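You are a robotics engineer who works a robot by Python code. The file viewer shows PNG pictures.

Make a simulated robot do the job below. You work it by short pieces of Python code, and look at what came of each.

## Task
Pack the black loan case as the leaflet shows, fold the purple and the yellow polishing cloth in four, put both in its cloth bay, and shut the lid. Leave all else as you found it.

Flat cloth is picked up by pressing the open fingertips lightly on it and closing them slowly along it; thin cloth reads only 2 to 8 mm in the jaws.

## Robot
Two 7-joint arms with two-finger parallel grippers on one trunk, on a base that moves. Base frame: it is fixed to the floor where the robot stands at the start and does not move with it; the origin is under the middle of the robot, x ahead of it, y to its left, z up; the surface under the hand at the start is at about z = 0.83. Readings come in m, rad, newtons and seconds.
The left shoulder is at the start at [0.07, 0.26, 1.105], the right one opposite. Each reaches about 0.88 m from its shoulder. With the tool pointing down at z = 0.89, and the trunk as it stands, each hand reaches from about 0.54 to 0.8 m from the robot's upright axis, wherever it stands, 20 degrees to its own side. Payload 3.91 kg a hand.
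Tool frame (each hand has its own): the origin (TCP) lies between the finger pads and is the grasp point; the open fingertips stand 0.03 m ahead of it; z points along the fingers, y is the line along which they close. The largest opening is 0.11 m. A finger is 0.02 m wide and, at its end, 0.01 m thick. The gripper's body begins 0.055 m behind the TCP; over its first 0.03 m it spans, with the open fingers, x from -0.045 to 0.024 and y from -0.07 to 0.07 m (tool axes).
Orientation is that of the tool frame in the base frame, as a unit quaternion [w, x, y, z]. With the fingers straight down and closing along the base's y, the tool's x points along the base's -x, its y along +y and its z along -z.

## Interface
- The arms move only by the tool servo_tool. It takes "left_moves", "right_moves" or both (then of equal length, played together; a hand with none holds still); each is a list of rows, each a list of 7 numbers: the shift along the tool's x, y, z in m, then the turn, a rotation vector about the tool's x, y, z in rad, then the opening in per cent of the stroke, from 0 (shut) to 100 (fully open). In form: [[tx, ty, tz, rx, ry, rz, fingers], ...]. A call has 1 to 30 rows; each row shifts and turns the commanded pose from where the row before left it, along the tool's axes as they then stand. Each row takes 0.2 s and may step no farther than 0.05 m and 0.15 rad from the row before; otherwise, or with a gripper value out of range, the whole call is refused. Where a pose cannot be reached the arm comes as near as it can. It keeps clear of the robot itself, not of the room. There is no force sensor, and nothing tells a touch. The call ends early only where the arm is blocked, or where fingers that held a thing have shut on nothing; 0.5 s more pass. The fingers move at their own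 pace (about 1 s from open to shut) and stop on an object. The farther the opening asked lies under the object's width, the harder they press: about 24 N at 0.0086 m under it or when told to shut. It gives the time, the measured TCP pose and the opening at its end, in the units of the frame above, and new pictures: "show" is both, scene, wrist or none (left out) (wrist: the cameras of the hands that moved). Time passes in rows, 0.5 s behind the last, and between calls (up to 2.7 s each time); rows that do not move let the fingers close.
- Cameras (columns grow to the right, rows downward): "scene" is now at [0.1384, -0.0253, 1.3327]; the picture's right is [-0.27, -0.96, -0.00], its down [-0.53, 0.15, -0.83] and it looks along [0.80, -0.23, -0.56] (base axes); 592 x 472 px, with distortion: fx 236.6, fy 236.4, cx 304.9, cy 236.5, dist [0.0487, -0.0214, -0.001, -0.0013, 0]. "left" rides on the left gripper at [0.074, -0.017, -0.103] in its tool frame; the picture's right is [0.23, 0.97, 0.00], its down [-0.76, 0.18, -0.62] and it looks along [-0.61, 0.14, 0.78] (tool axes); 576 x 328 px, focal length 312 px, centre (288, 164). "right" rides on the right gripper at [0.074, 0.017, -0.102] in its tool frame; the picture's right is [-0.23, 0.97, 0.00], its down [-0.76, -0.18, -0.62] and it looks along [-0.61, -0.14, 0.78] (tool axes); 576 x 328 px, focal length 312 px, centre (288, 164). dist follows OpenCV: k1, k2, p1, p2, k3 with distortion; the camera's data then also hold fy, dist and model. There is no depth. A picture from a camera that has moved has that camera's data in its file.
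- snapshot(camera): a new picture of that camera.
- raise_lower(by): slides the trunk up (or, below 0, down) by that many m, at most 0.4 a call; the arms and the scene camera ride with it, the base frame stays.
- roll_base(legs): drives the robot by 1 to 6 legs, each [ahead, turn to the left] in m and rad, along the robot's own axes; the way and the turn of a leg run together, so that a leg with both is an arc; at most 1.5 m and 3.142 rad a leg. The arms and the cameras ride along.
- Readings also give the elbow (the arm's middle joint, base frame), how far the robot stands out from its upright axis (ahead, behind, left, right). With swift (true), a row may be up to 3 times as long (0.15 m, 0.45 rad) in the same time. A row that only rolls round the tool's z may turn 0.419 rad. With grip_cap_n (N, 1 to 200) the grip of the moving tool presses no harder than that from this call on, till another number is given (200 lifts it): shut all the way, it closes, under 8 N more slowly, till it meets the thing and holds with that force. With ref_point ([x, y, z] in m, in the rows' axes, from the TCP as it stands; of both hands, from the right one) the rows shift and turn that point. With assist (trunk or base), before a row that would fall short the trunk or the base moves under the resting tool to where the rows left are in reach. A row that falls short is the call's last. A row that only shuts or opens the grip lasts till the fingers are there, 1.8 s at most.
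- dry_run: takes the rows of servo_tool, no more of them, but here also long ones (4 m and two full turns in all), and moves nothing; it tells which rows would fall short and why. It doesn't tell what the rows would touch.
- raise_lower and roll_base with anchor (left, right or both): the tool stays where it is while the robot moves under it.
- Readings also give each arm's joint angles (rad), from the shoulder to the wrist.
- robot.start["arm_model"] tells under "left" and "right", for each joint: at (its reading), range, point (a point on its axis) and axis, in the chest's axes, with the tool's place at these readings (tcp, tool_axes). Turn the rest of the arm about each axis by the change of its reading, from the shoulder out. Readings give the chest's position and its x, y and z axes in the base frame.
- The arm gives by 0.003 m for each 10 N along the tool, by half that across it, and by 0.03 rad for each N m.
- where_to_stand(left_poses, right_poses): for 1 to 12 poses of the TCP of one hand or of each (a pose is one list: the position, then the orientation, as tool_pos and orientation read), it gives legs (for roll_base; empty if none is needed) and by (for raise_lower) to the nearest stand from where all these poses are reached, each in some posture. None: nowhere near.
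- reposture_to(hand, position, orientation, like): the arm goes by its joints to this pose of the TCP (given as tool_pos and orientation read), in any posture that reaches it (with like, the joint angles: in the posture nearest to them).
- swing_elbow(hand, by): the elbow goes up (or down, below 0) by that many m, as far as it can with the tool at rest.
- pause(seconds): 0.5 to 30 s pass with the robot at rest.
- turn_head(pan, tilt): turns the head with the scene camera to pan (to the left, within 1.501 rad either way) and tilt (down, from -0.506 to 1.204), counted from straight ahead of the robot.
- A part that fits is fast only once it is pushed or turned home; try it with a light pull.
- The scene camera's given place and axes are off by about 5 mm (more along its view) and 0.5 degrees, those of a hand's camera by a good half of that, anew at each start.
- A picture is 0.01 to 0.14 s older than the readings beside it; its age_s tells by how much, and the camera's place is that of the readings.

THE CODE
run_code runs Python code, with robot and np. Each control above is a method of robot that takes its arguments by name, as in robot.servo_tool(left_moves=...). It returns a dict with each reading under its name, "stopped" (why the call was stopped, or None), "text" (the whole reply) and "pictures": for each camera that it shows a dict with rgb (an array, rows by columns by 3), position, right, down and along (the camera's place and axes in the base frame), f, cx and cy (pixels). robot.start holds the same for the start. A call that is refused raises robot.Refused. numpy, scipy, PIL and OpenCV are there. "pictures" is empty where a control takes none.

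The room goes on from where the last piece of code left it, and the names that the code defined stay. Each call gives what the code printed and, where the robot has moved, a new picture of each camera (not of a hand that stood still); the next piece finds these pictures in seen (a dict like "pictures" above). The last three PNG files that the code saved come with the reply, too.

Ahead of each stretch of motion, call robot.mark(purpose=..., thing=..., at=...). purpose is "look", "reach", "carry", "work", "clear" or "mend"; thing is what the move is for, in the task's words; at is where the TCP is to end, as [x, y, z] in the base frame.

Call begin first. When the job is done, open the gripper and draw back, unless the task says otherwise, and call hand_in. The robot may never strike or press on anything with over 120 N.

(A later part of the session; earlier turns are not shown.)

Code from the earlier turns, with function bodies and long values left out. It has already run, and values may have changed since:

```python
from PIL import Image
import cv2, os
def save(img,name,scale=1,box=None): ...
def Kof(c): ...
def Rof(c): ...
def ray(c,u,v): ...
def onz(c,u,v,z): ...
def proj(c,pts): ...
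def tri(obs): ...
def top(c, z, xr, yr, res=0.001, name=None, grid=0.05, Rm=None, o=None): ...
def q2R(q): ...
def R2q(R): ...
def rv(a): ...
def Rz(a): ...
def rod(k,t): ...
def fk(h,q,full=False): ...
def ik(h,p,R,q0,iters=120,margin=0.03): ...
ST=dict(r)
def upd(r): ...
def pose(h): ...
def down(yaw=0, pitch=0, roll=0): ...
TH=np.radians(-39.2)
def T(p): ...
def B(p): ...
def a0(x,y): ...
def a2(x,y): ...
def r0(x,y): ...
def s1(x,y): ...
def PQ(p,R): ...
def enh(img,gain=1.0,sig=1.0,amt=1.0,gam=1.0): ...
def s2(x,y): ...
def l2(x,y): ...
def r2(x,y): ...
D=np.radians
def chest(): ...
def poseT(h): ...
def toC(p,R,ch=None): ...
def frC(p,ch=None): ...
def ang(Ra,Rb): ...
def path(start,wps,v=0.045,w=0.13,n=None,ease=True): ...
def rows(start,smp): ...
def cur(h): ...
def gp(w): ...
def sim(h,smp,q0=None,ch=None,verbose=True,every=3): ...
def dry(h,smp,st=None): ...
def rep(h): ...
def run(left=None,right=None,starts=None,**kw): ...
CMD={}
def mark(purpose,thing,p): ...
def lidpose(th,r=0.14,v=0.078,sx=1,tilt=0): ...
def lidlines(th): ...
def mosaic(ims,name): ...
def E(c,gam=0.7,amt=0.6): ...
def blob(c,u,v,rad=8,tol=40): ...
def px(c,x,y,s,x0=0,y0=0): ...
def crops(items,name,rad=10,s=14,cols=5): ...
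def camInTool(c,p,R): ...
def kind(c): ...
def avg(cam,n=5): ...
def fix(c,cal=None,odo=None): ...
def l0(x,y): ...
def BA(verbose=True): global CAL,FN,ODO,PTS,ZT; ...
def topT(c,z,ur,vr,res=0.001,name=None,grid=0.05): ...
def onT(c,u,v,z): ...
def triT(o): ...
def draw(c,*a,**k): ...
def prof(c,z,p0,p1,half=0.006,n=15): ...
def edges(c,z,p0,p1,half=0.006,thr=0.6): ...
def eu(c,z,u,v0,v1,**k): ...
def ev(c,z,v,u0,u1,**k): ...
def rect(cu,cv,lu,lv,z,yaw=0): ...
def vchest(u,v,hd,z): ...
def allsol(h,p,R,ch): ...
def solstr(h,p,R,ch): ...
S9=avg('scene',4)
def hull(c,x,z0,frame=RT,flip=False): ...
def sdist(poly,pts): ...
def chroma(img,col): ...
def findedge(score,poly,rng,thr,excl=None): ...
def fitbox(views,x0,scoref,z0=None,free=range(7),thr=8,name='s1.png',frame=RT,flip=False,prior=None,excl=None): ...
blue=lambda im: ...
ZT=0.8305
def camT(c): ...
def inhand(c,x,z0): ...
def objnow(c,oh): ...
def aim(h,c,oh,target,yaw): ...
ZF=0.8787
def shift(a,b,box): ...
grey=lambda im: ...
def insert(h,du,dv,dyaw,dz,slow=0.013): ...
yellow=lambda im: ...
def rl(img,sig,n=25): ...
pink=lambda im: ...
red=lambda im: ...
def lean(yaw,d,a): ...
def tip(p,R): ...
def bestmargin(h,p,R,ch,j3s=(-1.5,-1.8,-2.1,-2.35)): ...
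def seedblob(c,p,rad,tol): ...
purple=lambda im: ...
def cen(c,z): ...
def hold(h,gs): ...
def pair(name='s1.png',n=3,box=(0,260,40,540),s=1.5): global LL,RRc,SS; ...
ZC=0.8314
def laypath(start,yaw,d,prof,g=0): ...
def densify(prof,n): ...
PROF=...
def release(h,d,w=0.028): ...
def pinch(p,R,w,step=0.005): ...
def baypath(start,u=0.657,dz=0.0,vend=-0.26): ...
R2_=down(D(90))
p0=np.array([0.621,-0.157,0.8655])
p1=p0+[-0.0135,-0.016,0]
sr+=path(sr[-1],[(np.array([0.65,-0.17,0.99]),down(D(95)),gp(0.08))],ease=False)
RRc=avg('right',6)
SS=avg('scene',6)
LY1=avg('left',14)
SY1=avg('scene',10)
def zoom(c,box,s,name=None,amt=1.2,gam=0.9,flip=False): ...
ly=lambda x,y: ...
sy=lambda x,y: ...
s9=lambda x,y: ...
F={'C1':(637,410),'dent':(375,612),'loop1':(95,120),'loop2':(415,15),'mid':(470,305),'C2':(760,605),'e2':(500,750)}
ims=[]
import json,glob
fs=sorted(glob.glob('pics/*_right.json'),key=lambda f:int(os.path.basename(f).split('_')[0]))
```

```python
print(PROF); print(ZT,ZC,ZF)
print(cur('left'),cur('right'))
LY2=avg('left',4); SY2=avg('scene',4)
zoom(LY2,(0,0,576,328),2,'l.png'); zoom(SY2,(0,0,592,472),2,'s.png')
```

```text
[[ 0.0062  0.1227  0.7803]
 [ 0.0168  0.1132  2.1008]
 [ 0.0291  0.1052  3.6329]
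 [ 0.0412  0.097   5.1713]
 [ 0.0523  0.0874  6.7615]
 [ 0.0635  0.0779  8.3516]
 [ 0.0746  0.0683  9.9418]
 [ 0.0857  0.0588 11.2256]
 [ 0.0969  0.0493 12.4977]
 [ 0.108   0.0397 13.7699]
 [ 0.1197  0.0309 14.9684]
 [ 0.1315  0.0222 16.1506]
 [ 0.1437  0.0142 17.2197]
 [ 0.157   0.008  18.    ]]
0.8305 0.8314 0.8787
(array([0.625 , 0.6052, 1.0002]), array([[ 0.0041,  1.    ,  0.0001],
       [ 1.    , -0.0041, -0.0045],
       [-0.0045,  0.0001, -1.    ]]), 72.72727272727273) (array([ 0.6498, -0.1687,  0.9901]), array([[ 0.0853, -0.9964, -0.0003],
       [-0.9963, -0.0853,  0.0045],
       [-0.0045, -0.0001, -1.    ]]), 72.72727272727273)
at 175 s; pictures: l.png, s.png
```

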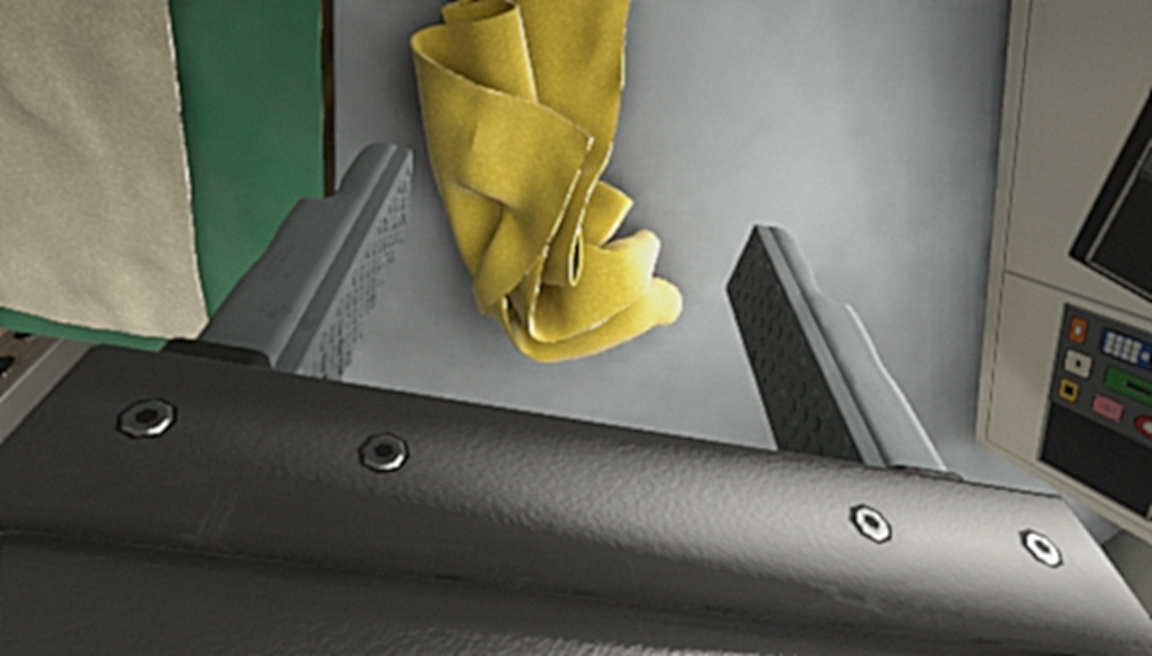

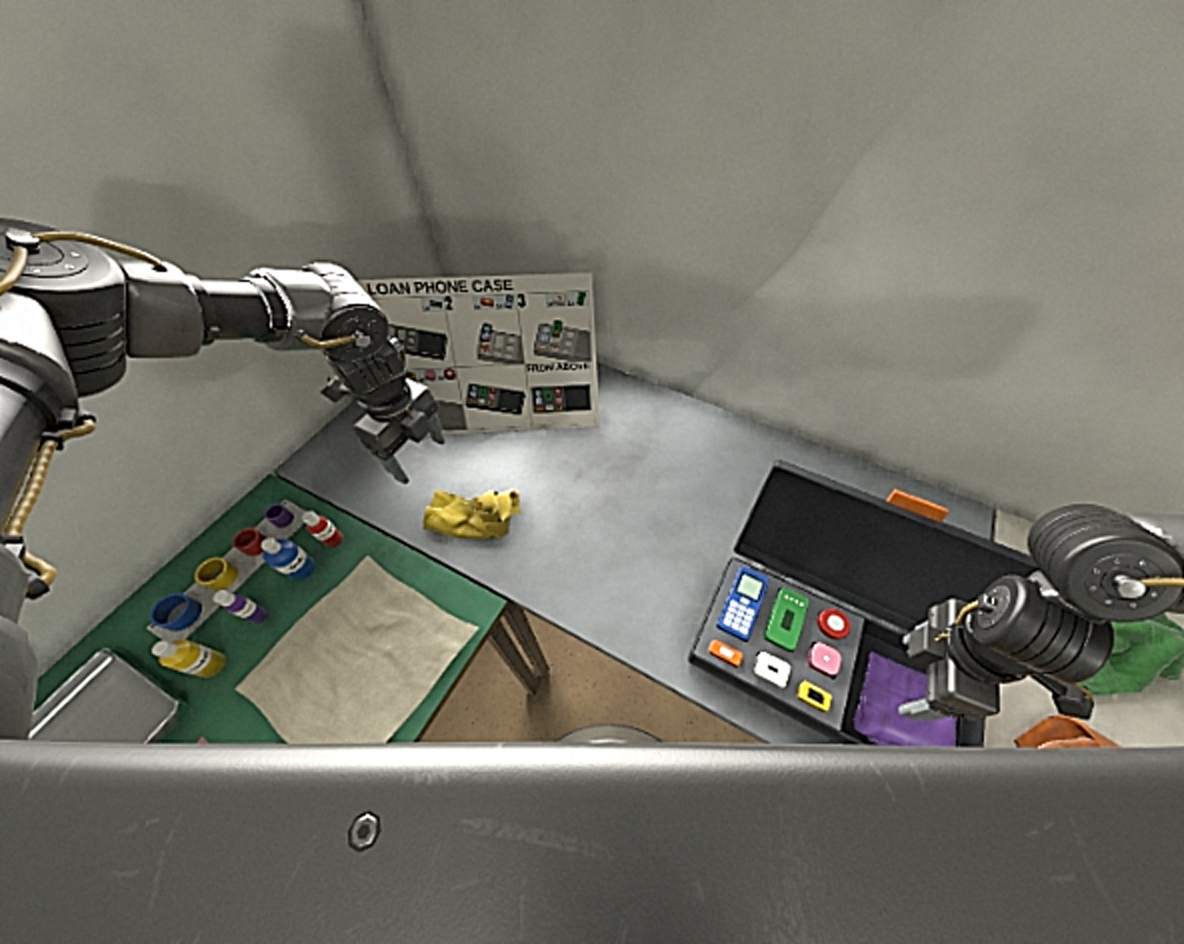

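```python
print(chest()); print(vchest(0.25,0.056,27*D,1.419))
print({k:v for k,v in ST.items() if 'chest' in k or 'elbow' in k or 'joint' in k or 'stands' in k})
C1=np.array([0.625,0.572,0.87]); C3=np.array([0.632,0.622,0.86])
for hd in (27,40,48,55,62):
  for zc in (1.42,1.3,1.2):
    ch=vchest(0.25,0.056,hd*D,zc)
    o=[]
    for yaw in (60,90,130,180):
        b=bestmargin('right',C1,down(yaw*D),ch); o.append(np.round(b[0],2))
    l=bestmargin('left',C3,down(-90*D),ch)
    print(hd,zc,'R',o,'L',np.round(l[0],2))
```

```text
(array([ 0.2291, -0.1133,  1.4194]), array([[ 0.9779,  0.2092,  0.0001],
       [-0.2092,  0.9779, -0.0001],
       [-0.0001,  0.    ,  1.    ]]))
Traceback (most recent call last):
  File "code80", line 1, in <module>
    print(chest()); print(vchest(0.25,0.056,27*D,1.419))
                                            ~~^~
TypeError: unsupported operand type(s) for *: 'int' and 'numpy.ufunc'
at 175 s; pictures: none, as the robot has not moved
```

```python
print(vchest(0.25,0.056,D(27),1.419))
print({k:v for k,v in ST.items() if 'chest' in k or 'elbow' in k or 'joint' in k or 'stands' in k})
C1=np.array([0.625,0.572,0.87]); C3=np.array([0.632,0.622,0.86])
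print(bestmargin('left',C3,down(D(-90)),chest()))
for hd in (27,40,48,55,62):
  for zc in (1.42,1.3,1.2):
    ch=vchest(0.25,0.056,D(hd),zc)
    o=[]
    for yaw in (60,90,130,180):
        b=bestmargin('right',C1,down(D(yaw)),ch); o.append(np.round(b[0],2))
    l=bestmargin('left',C3,down(D(-90)),ch)
    print(hd,zc,'R',o,'L',np.round(l[0],2))
```

```text
(array([ 0.2291, -0.1146,  1.419 ]), array([[ 0.9774,  0.2113,  0.    ],
       [-0.2113,  0.9774, -0.    ],
       [-0.    ,  0.    ,  1.    ]]))
{'left_joint angles': [1.541, 0.506, -2.164, 1.293, -0.974, 0.134, 0.36], 'left_elbow': [0.721, 0.212, 1.392], 'right_joint angles': [1.244, 1.192, -2.03, 2.367, -1.063, -0.609, 1.426], 'right_elbow': [0.321, -0.748, 1.353], 'stands out': [0.65, 0.28, 0.5, 0.67], 'chest position': [0.2291, -0.1133, 1.4194], 'chest axes': [[0.9779, -0.2092, -0.0001], [0.2092, 0.9779, 0.0], [0.0001, -0.0001, 1.0]], "left joints allow a turn about the tool's z of": [3.491, -2.967], "right joints allow a turn about the tool's z of": [1.571, -4.363]}
0.46563
Traceback (most recent call last):
  File "code81", line 10, in <module>
    b=bestmargin('right',C1,down(D(yaw)),ch); o.append(np.round(b[0],2))
                                                                ~^^^
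TypeError: 'int' object is not subscriptable
at 175 s; pictures: none, as the robot has not moved
```

```python
for hd in (27,40,48,55,62):
  for zc in (1.42,1.3,1.2):
    ch=vchest(0.25,0.056,D(hd),zc)
    o=[round(float(bestmargin('right',C1,down(D(yaw)),ch)),2) for yaw in (60,90,130,180)]
    l=bestmargin('left',C3,down(D(-90)),ch)
    print(hd,zc,'R',o,'L',np.round(l,2))
def BP(p,R): return list(B(p))+list(R2q(Rz(TH)@R))
try:
    r=robot.where_to_stand(left_poses=[BP(C3,down(D(-90)))],right_poses=[BP(C1,down(D(90)))]); print(r['text'])
except Exception as e: print(e)
```

```text
27 1.42 R [-1.0, -1.0, -1.0, -1.0] L 0.47
27 1.3 R [-1.0, -1.0, -1.0, -1.0] L 0.47
27 1.2 R [-1.0, -1.0, -1.0, -1.0] L 0.34
40 1.42 R [-1.0, -1.0, -1.0, -1.0] L -1
40 1.3 R [-1.0, -1.0, -1.0, -1.0] L 0.37
40 1.2 R [-1.0, -1.0, -1.0, -1.0] L 0.3
48 1.42 R [-1.0, -1.0, -1.0, -1.0] L -1
48 1.3 R [-1.0, -1.0, -1.0, -1.0] L -1
48 1.2 R [-1.0, -1.0, -1.0, -1.0] L 0.18
55 1.42 R [-1.0, -1.0, -1.0, -1.0] L -1
55 1.3 R [-1.0, -1.0, -1.0, -1.0] L -1
55 1.2 R [0.12, 0.12, 0.12, 0.12] L -1
62 1.42 R [-1.0, -1.0, -1.0, -1.0] L -1
62 1.3 R [0.3, 0.3, 0.31, 0.31] L -1
62 1.2 R [0.31, 0.31, 0.31, 0.31] L -1
legs: [[0.15, 0.0], [0.0, 0.524]]
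by: -0.2
at 175 s; pictures: scene
```

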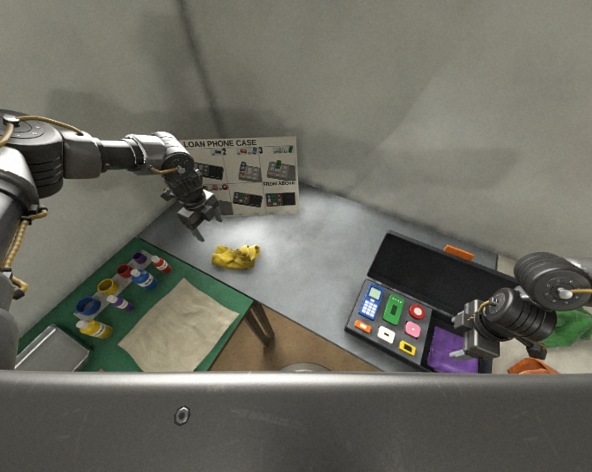

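```python
LY3=avg('left',8); SY3=avg('scene',8)
zoom(LY3,(190,0,360,190),6,'l.png'); zoom(SY3,(200,232,272,282),14,'s.png')
P1=np.array([0.625,0.578,0.868])
for zc in (1.42,1.3):
  ch=vchest(0.25,0.056,D(27),zc)
  for d in (30,55,80):
    print(zc,d,[(a,[round(float(bestmargin('left',P1,lean(D(d-90-k),D(d),D(a)),ch)),2) for k in (0,180)]) for a in (0,15,25,35)])
```

```text
1.42 30 [(0, [0.47, 0.47]), (15, [-1.0, -1.0]), (25, [-1.0, -1.0]), (35, [-1.0, -1.0])]
1.42 55 [(0, [0.47, 0.47]), (15, [0.22, 0.22]), (25, [-1.0, -1.0]), (35, [-1.0, -1.0])]
1.42 80 [(0, [0.47, 0.47]), (15, [0.47, 0.47]), (25, [-1.0, -1.0]), (35, [-1.0, -1.0])]
1.3 30 [(0, [0.46, 0.46]), (15, [0.23, 0.23]), (25, [-1.0, -1.0]), (35, [-1.0, -1.0])]
1.3 55 [(0, [0.46, 0.46]), (15, [0.34, 0.34]), (25, [0.22, 0.22]), (35, [-1.0, -1.0])]
1.3 80 [(0, [0.46, 0.46]), (15, [0.47, 0.47]), (25, [0.43, 0.43]), (35, [0.22, 0.22])]
at 175 s; pictures: l.png, s.png
```

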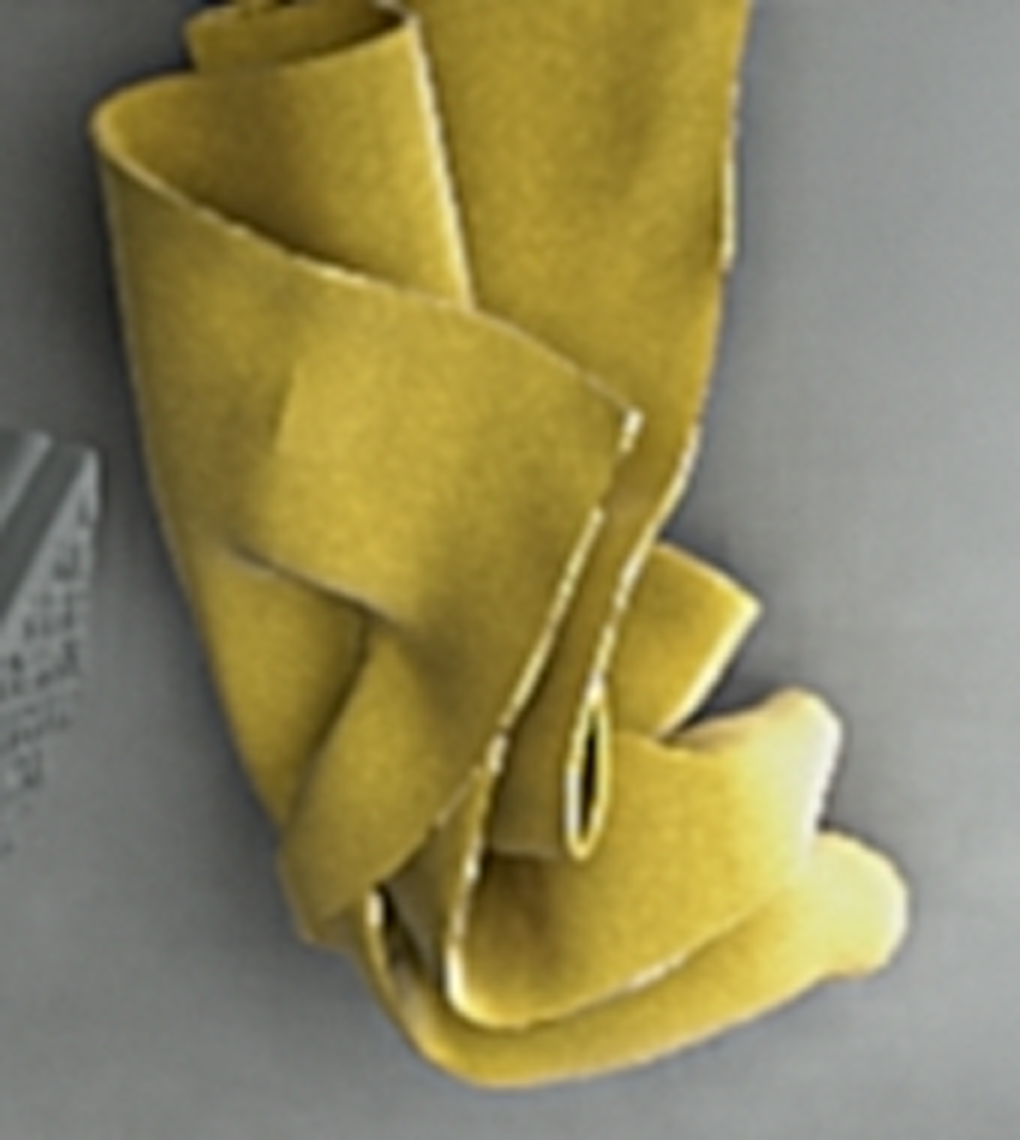

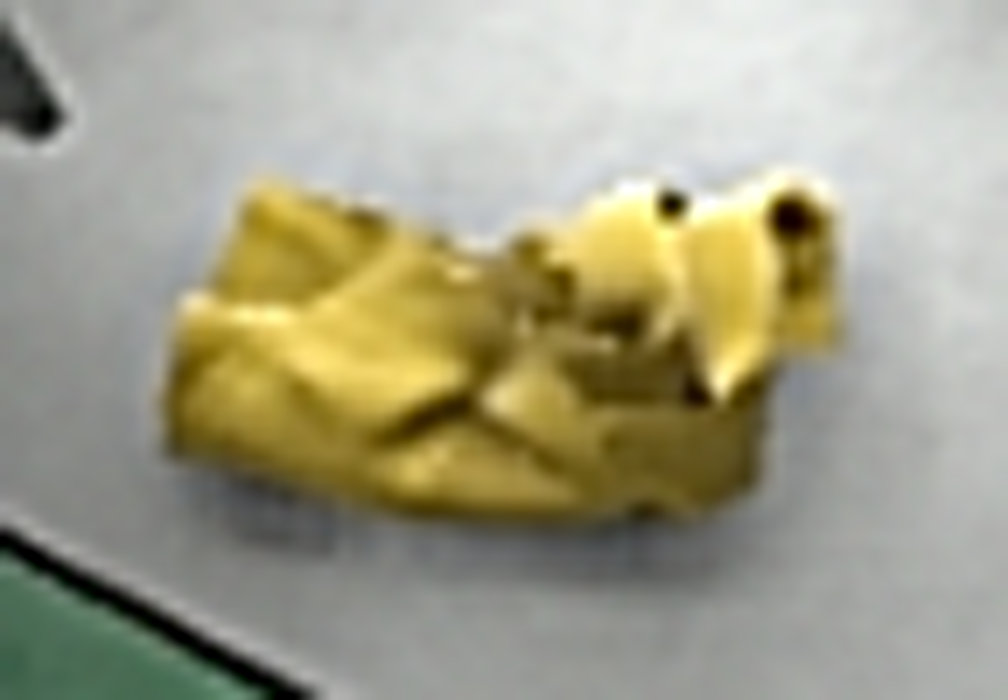

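```python
RC1=down(D(-180))
mark('reach','yellow polishing cloth',[0.625,0.578,0.867])
smp=path(cur('left'),[(np.array([0.625,0.580,0.935]),RC1,gp(0.046))],w=0.2)
print(len(smp)); print(dry('left',smp))
run(left=smp)
LY4=avg('left',6); zoom(LY4,(100,0,480,300),3,'l.png')
```

```text
9
every row is in reach
Traceback (most recent call last):
  File "code84", line 5, in <module>
    run(left=smp)
    ~~~^^^^^^^^^^
  File "code13", line 56, in run
    r=upd(robot.servo_tool(**{k+'_moves':rr[k][a:b] for k in rr},**kw))
          ~~~~~~~~~~~~~~~~^^^^^^^^^^^^^^^^^^^^^^^^^^^^^^^^^^^^^^^^^^^^
Refused: row 2 steps farther than a row can; nothing moved
at 175 s; pictures: scene
```

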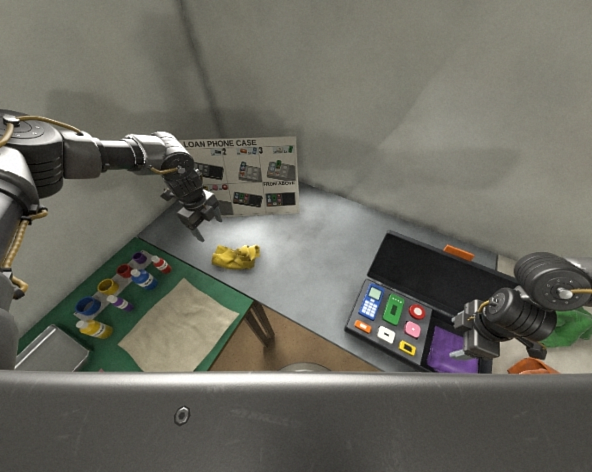

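```python
smp=path(cur('left'),[(np.array([0.625,0.580,0.935]),RC1,gp(0.046))],w=0.14)
print(len(smp))
run(left=smp)
LY4=avg('left',6); zoom(LY4,(100,0,480,300),3,'l.png')
```

```text
13
left p [0.6256 0.58   0.9348] z [ 0.001  0.004 -1.   ] x [1.    0.003 0.001] w 0.0477 q [1.426, 0.424, -2.215, 1.215, -0.866, 0.096, -1.169] elb [0.443 0.598 1.349]
   err mm [ 0.6  0.  -0.2] deg 0.32
t 178.1 chest z 1.4187
at 178 s; pictures: scene, left, l.png
```

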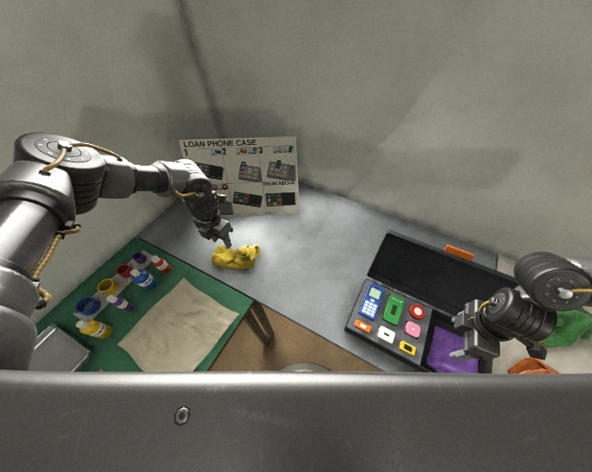

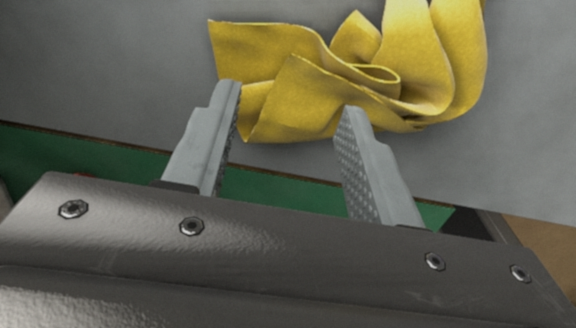

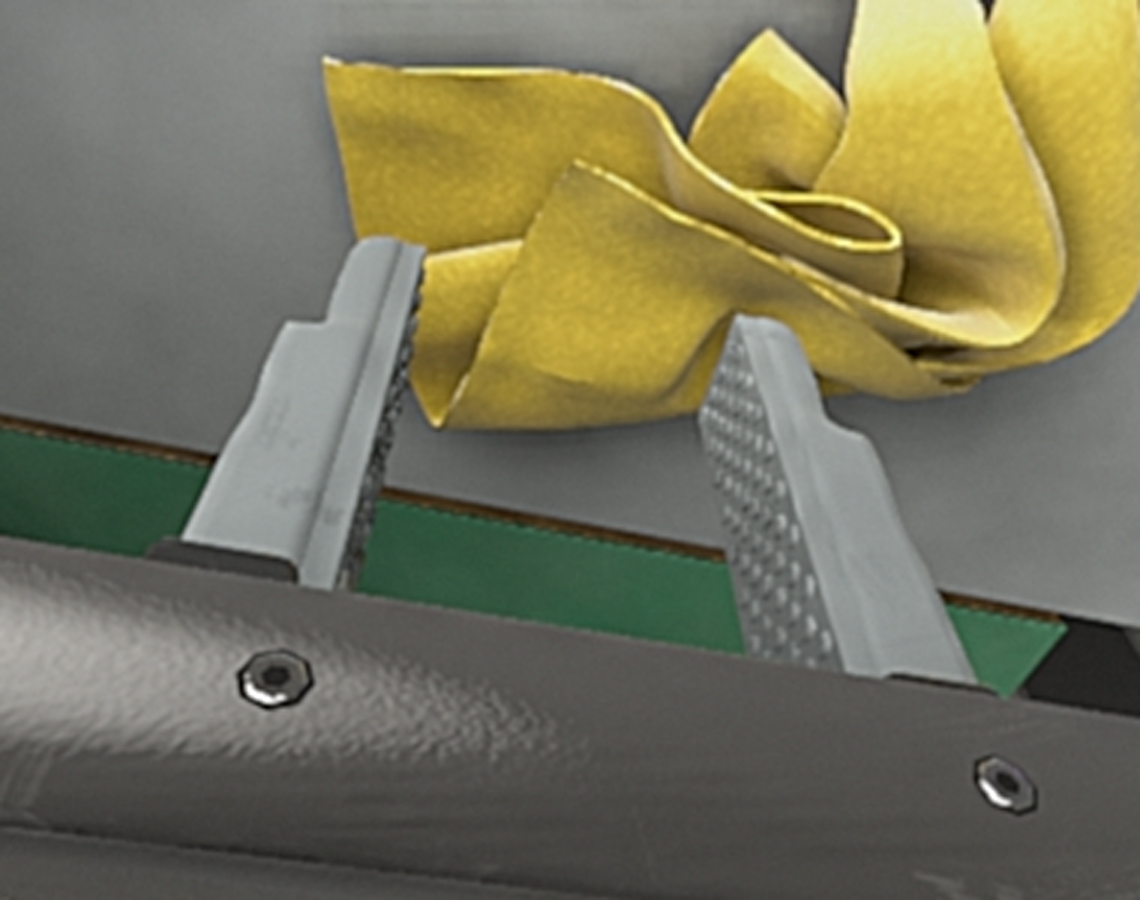

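```python
for n,a,b in [('C1',(637,412),(577,160)),('C2',(760,607),(770,32)),('loop',(578,855),(900,240)),('bend',(100,125),(438,425)),('kink',(697,445),(630,88)),('edge',(500,745),(785,262))]:
    print(n,triT([px(LY3,*a,6,190,0),px(LY4,*b,3,100,0)]))
print(onT(*px(LY4,324,58,3,100,0),0.832))
# edge of flap: sample pts in LY3, draw rays into LY4
L=[]
for a in [(470,305),(550,350),(600,510),(550,640),(467,290),(440,150)]:
    L.append([onT(*px(LY3,*a,6,190,0),z) for z in (0.835,0.845,0.855,0.865)])
    print(a,np.round(L[-1][1],4),np.round(L[-1][2],4))
try:
    draw(LY4,L,'l.png',4,(180,0,420,160))
except Exception as e: print(e)
```

```text
C1 (array([0.6367, 0.5813, 0.8538]), [array([ 0.2, -0.2]), array([0.2, 0.3])])
C2 (array([0.6645, 0.5493, 0.8387]), [array([ 0.1, -0.1]), array([0.1, 0.2])])
loop (array([0.6421, 0.5208, 0.8726]), [array([ 0.3, -0.5]), array([0.7, 0.7])])
bend (array([0.5607, 0.5989, 0.8431]), [array([-0.,  0.]), array([-0., -0.])])
kink (array([0.6482, 0.5729, 0.8392]), [array([ 0.3, -0.3]), array([0.4, 0.5])])
edge (array([0.6287, 0.5351, 0.8653]), [array([ 2. , -2.8]), array([3.4, 3.8])])
[0.6379 0.635  0.832 ]
(470, 305) [0.6117 0.5873 0.845 ] [0.6116 0.5908 0.855 ]
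(550, 350) [0.6237 0.5837 0.845 ] [0.6231 0.5873 0.855 ]
(600, 510) [0.6358 0.5622 0.845 ] [0.6347 0.5666 0.855 ]
(550, 640) [0.6331 0.5397 0.845 ] [0.6321 0.545  0.855 ]
(467, 290) [0.611  0.5892 0.845 ] [0.6108 0.5926 0.855 ]
(440, 150) [0.6043 0.6062 0.845 ] [0.6044 0.6089 0.855 ]
at 178 s; pictures: l.png
```

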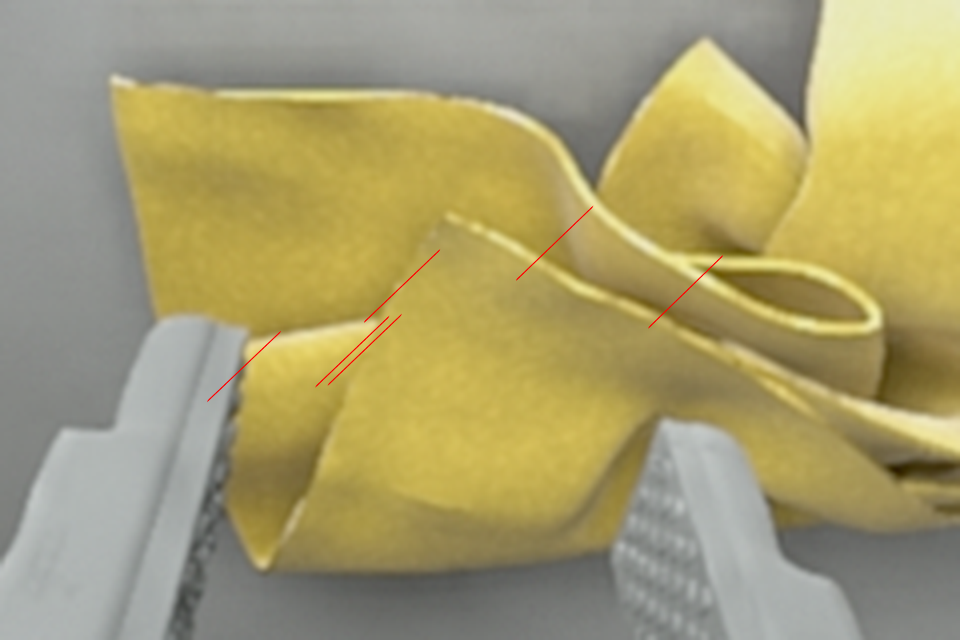

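```python
RL=down(D(-90))
mark('reach','yellow polishing cloth',[0.611,0.578,0.871])
smp=path(cur('left'),[(np.array([0.6275,0.578,0.900]),RL,gp(0.037))],w=0.14)
smp+=path(smp[-1],[(np.array([0.6275,0.578,0.871]),RL,gp(0.037))],v=0.012)
run(left=smp)
LY5=avg('left',5); zoom(LY5,(150,0,450,220),3.5,'l.png')
```

```text
left p [0.6269 0.5779 0.8714] z [-0.005  0.003 -1.   ] x [0.002 1.    0.003] w 0.0355 q [1.147, 0.389, -1.815, 0.895, -1.019, -0.066, 0.065] elb [0.431 0.572 1.263]
   err mm [-0.6 -0.1  0.4] deg 0.37
t 182.1 chest z 1.4187
at 182 s; pictures: scene, left, l.png
```

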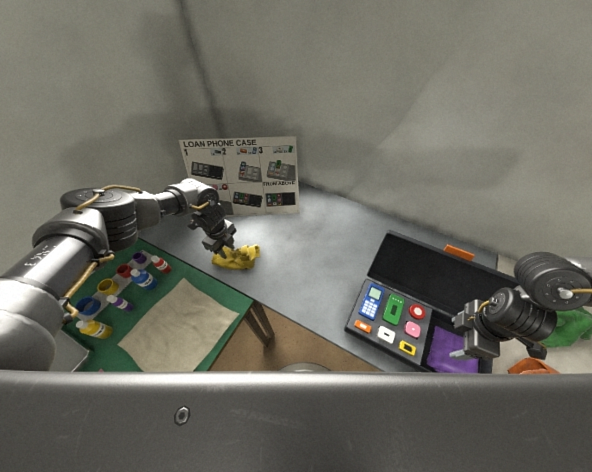

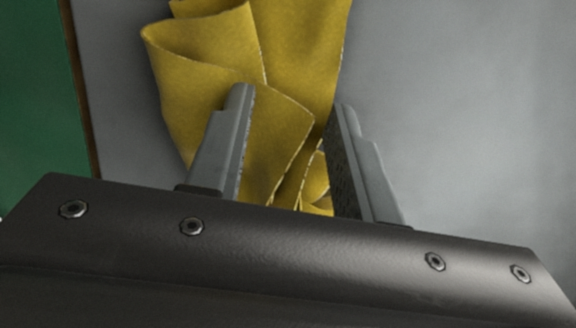

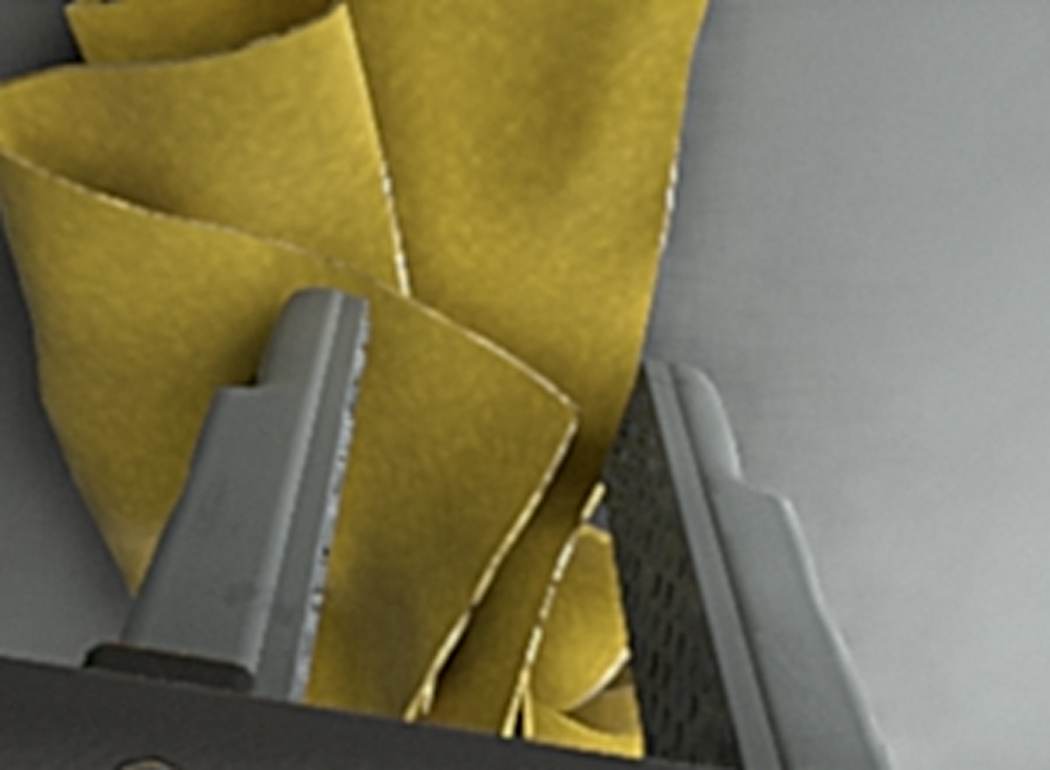

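```python
ws=[0.032,0.026,0.020,0.014,0.008,0.0,0,0,0]
smp=[(np.array([0.610+w/2,0.578,0.8705 if w>0.02 else 0.870]),RL,gp(w)) for w in ws]
run(left=smp,starts=dict(CMD))
LY6=avg('left',3); zoom(LY6,(150,0,450,220),3.5,'l.png')
```

```text
left p [0.6095 0.5784 0.8712] z [-0.005  0.004 -1.   ] x [0.002 1.    0.004] w 0.0026 q [1.14, 0.447, -1.803, 0.998, -1.018, -0.112, 0.093] elb [0.414 0.587 1.264]
   err mm [-0.5  0.4  1.2] deg 0.38
t 184.0 chest z 1.4187
at 184 s; pictures: scene, left, l.png
```

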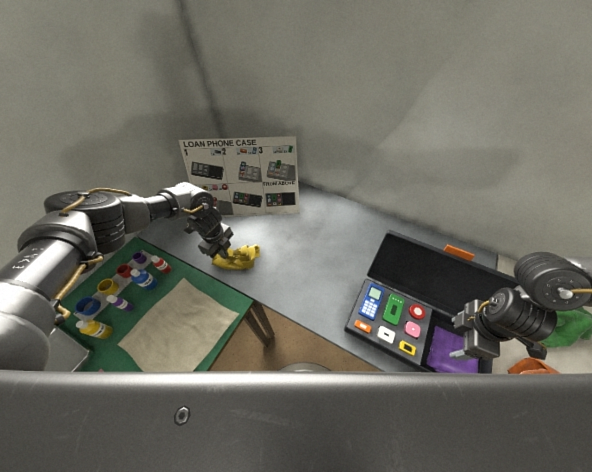

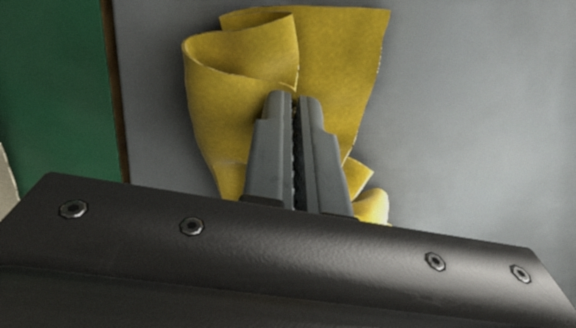

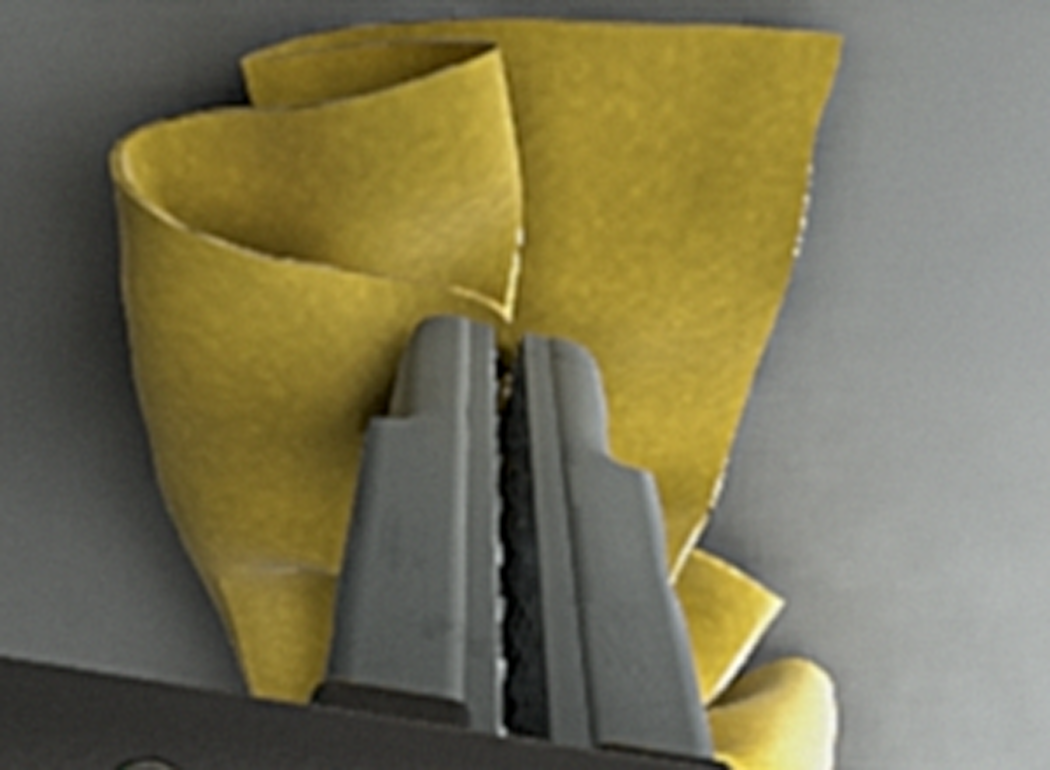

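```python
RR=down(D(90))
mark('work','yellow polishing cloth',[0.64,0.47,1.04])
sl=path(CMD['left'],[(np.array([0.615,0.572,0.92]),RL,0,0.02),(np.array([0.63,0.53,1.0]),RL,0,0.025),(np.array([0.64,0.47,1.04]),RL,0,0.025)])
sr=path(cur('right'),[(np.array([0.62,0.14,1.01]),RR,gp(0.05))],n=len(sl))
print(len(sl),dry('right',sr))
run(left=sl,right=sr,starts={'left':CMD['left']})
pair()
```

```text
11 every row is in reach
left p [0.6393 0.4695 1.0402] z [-0.003  0.004 -1.   ] x [0.002 1.    0.004] w 0.0026 q [1.489, 0.405, -1.854, 1.56, -1.26, -0.072, 0.679] elb [0.455 0.592 1.382]
   err mm [-0.7 -0.5  0.2] deg 0.29
right p [0.6203 0.1405 1.0079] z [ 0.002 -0.01  -1.   ] x [-0.002 -1.     0.01 ] w 0.0518 q [1.463, 0.164, -2.03, 2.035, -1.19, -0.3, 2.313] elb [ 0.779 -0.002  1.365]
   err mm [ 0.3  0.5 -2.1] deg 0.59
t 186.9 chest z 1.4195
at 187 s; pictures: scene, right, left, s1.png
```

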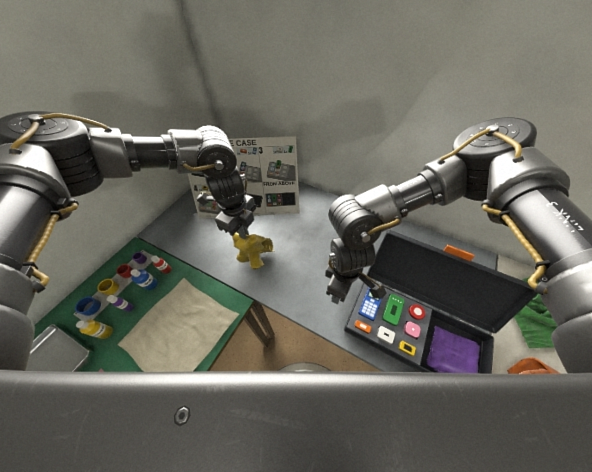

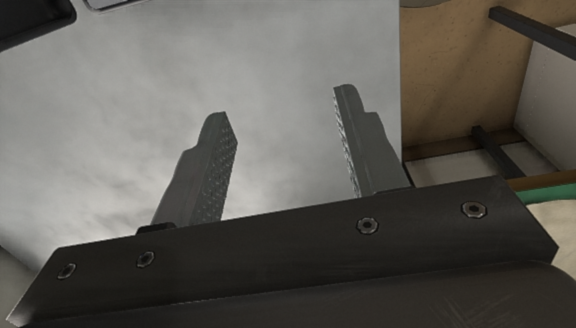

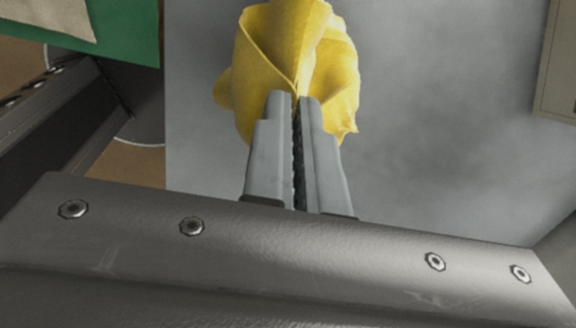

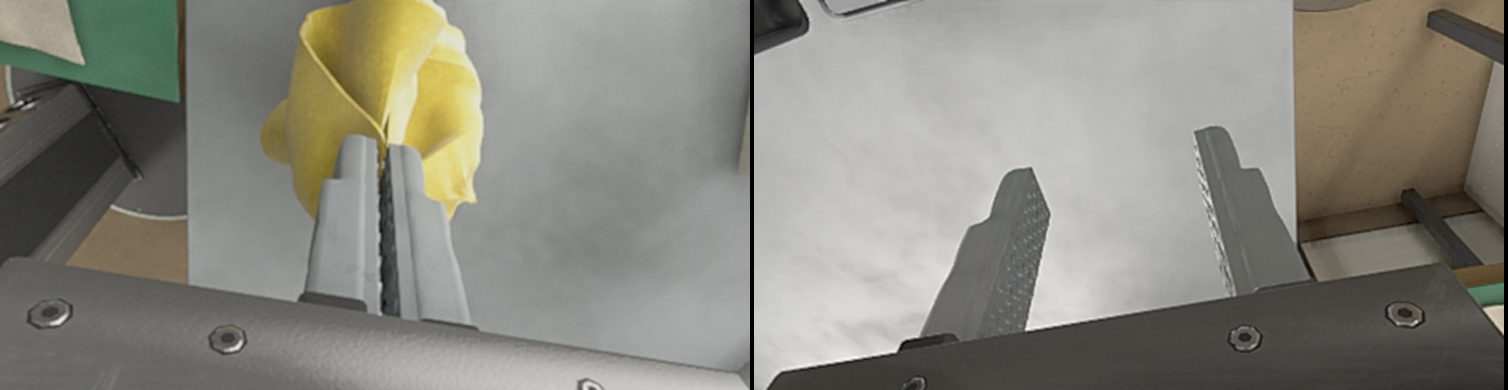

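```python
LY7=avg('left',6); SY7=avg('scene',8)
zoom(LY7,(190,0,390,170),5,'l.png'); zoom(SY7,(210,205,295,285),12,'s.png')
draw(SY7,[[np.array([0.639,0.47,z]) for z in (1.01,0.83)],[np.array([0.638,0.635,0.832]),np.array([0.648,0.573,0.832]),np.array([0.665,0.465,0.832])]],'s2.png',8,(200,200,300,290))
```

```text
at 188 s; pictures: l.png, s.png, s2.png
```

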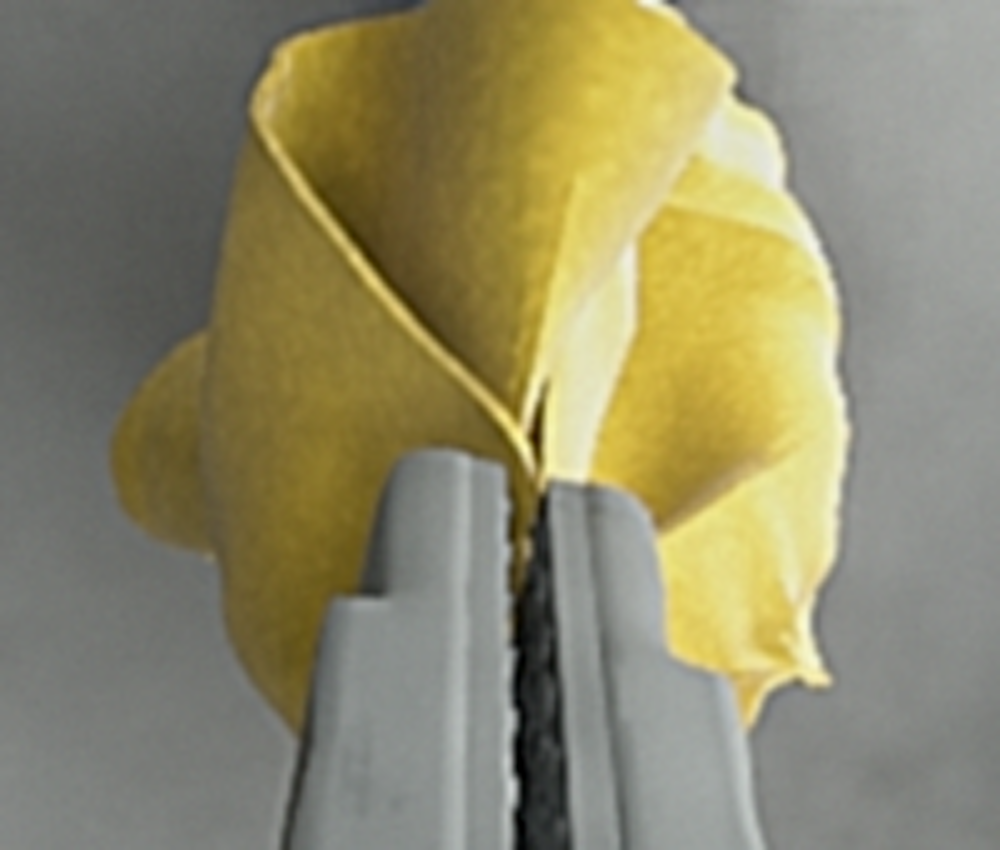

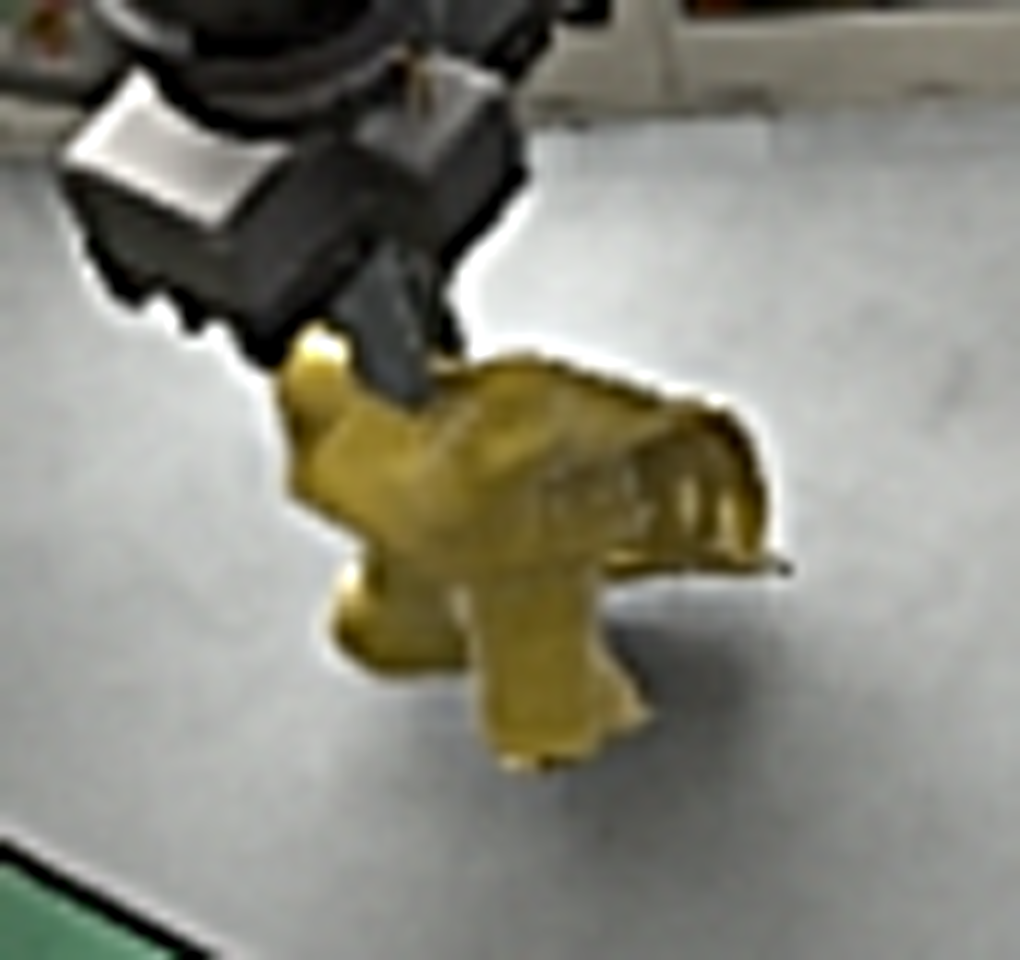

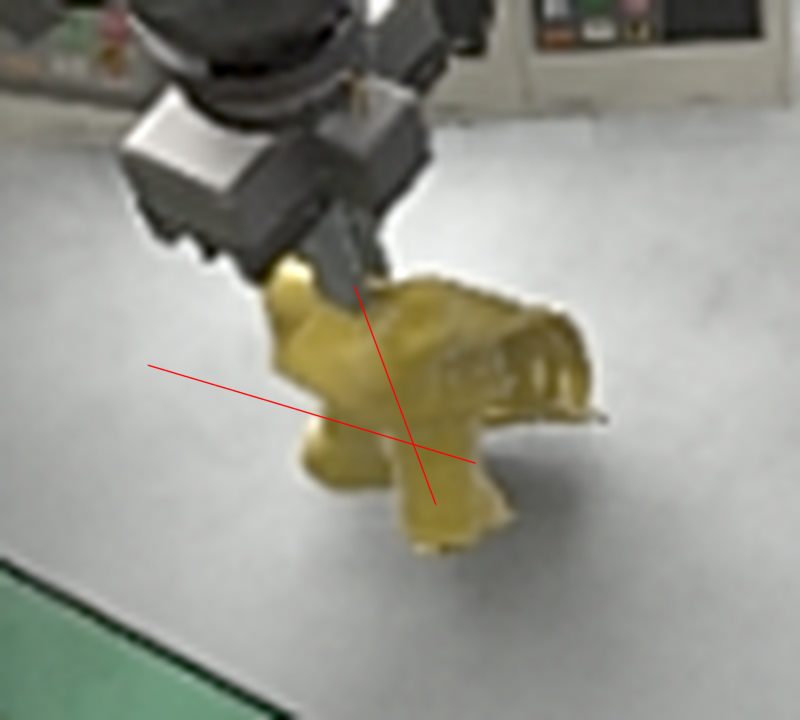

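```python
print('A',triT([px(LY7,828,683,5,190,0),px(SY7,790,570,12,210,205)]))
print('lobe',triT([px(LY7,112,450,5,190,0),px(SY7,500,765,12,210,205)]))
print('bend',triT([px(LY7,258,100,5,190,0),px(SY7,320,335,12,210,205)]))
L=[[onT(*px(SY7,x,y,12,210,205),z) for z in (0.84,0.88,0.92,0.96,1.0)] for x,y in [(790,570),(650,715),(500,765),(335,625),(720,410),(590,755)]]
for l in L: print(np.round(l,3).tolist())
draw(LY7,L,'l.png',2,(0,0,576,328))
```

```text
A (array([0.7035, 0.3999, 0.8938]), [array([-16.3,  -7.7]), array([ 2.3, -4.1])])
lobe (array([0.5872, 0.4258, 0.918 ]), [array([-1.5, -1.1]), array([ 0.4, -0.2])])
bend (array([0.6227, 0.4998, 1.0156]), [array([25.6, 25.2]), array([-4.,  2.])])
[[0.71, 0.419, 0.84], [0.692, 0.404, 0.88], [0.673, 0.388, 0.92], [0.655, 0.372, 0.96], [0.637, 0.356, 1.0]]
[[0.646, 0.43, 0.84], [0.631, 0.414, 0.88], [0.617, 0.398, 0.92], [0.602, 0.382, 0.96], [0.587, 0.365, 1.0]]
[[0.611, 0.461, 0.84], [0.598, 0.443, 0.88], [0.585, 0.425, 0.92], [0.572, 0.408, 0.96], [0.559, 0.39, 1.0]]
[[0.628, 0.534, 0.84], [0.614, 0.512, 0.88], [0.6, 0.491, 0.92], [0.586, 0.469, 0.96], [0.572, 0.448, 1.0]]
[[0.751, 0.471, 0.84], [0.731, 0.453, 0.88], [0.71, 0.434, 0.92], [0.69, 0.416, 0.96], [0.67, 0.398, 1.0]]
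[[0.627, 0.439, 0.84], [0.613, 0.422, 0.88], [0.599, 0.406, 0.92], [0.585, 0.389, 0.96], [0.571, 0.372, 1.0]]
at 188 s; pictures: l.png
```

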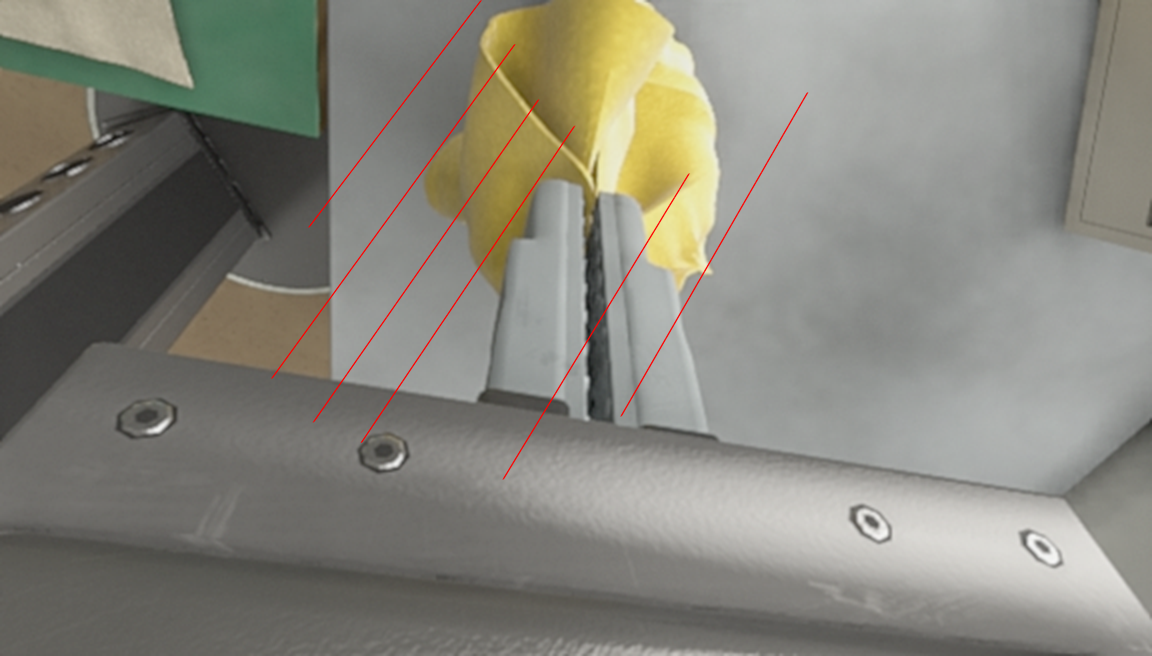

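```python
mark('mend','yellow polishing cloth',[0.64,0.41,1.09])
Rs=lean(D(90),D(-90),D(45))
sl=path(CMD['left'],[(np.array([0.64,0.42,1.09]),RL,0)],n=8)
sr=path(cur('right'),[(np.array([0.66,0.19,0.995]),Rs,gp(0.06))],n=8)
print(dry('left',sl),dry('right',sr)); sim('right',sr)
```

```text
every row is in reach every row is in reach
0 [0.623 0.144 1.007] [ 1.45  0.2  -2.02  2.05 -1.15 -0.36  2.28] e0.000 elb [ 0.78 -0.02  1.36]
3 [0.64  0.166 1.001] [ 1.33  0.44 -1.97  2.09 -0.82 -0.6   1.9 ] e0.000 elb [ 0.8  -0.11  1.32]
6 [0.657 0.187 0.996] [ 1.11  0.64 -1.89  2.04 -0.29 -0.59  1.29] e0.000 elb [ 0.77 -0.19  1.27]
7 [0.66  0.19  0.995] [ 1.07  0.66 -1.88  2.03 -0.21 -0.55  1.22] e0.000 elb [ 0.77 -0.2   1.26]
at 188 s; pictures: scene
```

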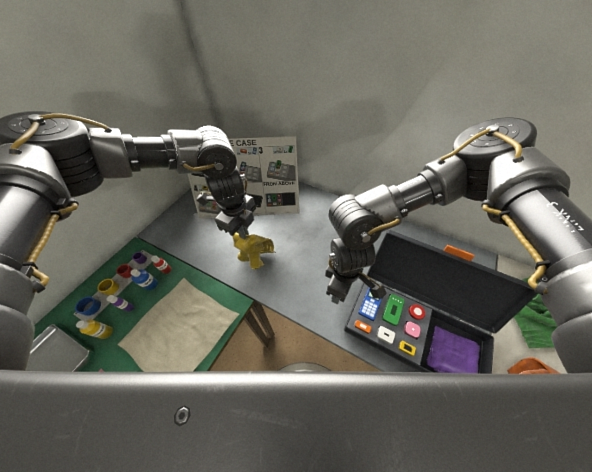

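```python
run(left=sl,right=sr,starts={'left':CMD['left']})
LY8=avg('left',5); SY8=avg('scene',8); RY8=avg('right',5)
zoom(RY8,(120,0,460,230),3,'r.png'); zoom(SY8,(220,200,320,290),10,'s.png'); zoom(LY8,(190,0,390,170),4,'l.png')
```

```text
left p [0.6394 0.4199 1.0899] z [-0.003  0.004 -1.   ] x [0.002 1.    0.004] w 0.0026 q [1.635, 0.325, -1.92, 1.709, -1.239, 0.016, 0.902] elb [0.478 0.571 1.433]
   err mm [-0.6 -0.1 -0.1] deg 0.29
right p [0.6606 0.1902 0.9953] z [-0.005  0.711 -0.703] x [-0.002 -0.703 -0.711] w 0.0607 q [1.065, 0.663, -1.873, 2.025, -0.208, -0.546, 1.211] elb [ 0.767 -0.205  1.259]
   err mm [0.6 0.2 0.3] deg 0.47
t 190.8 chest z 1.4203
at 191 s; pictures: scene, right, left, r.png, s.png, l.png
```

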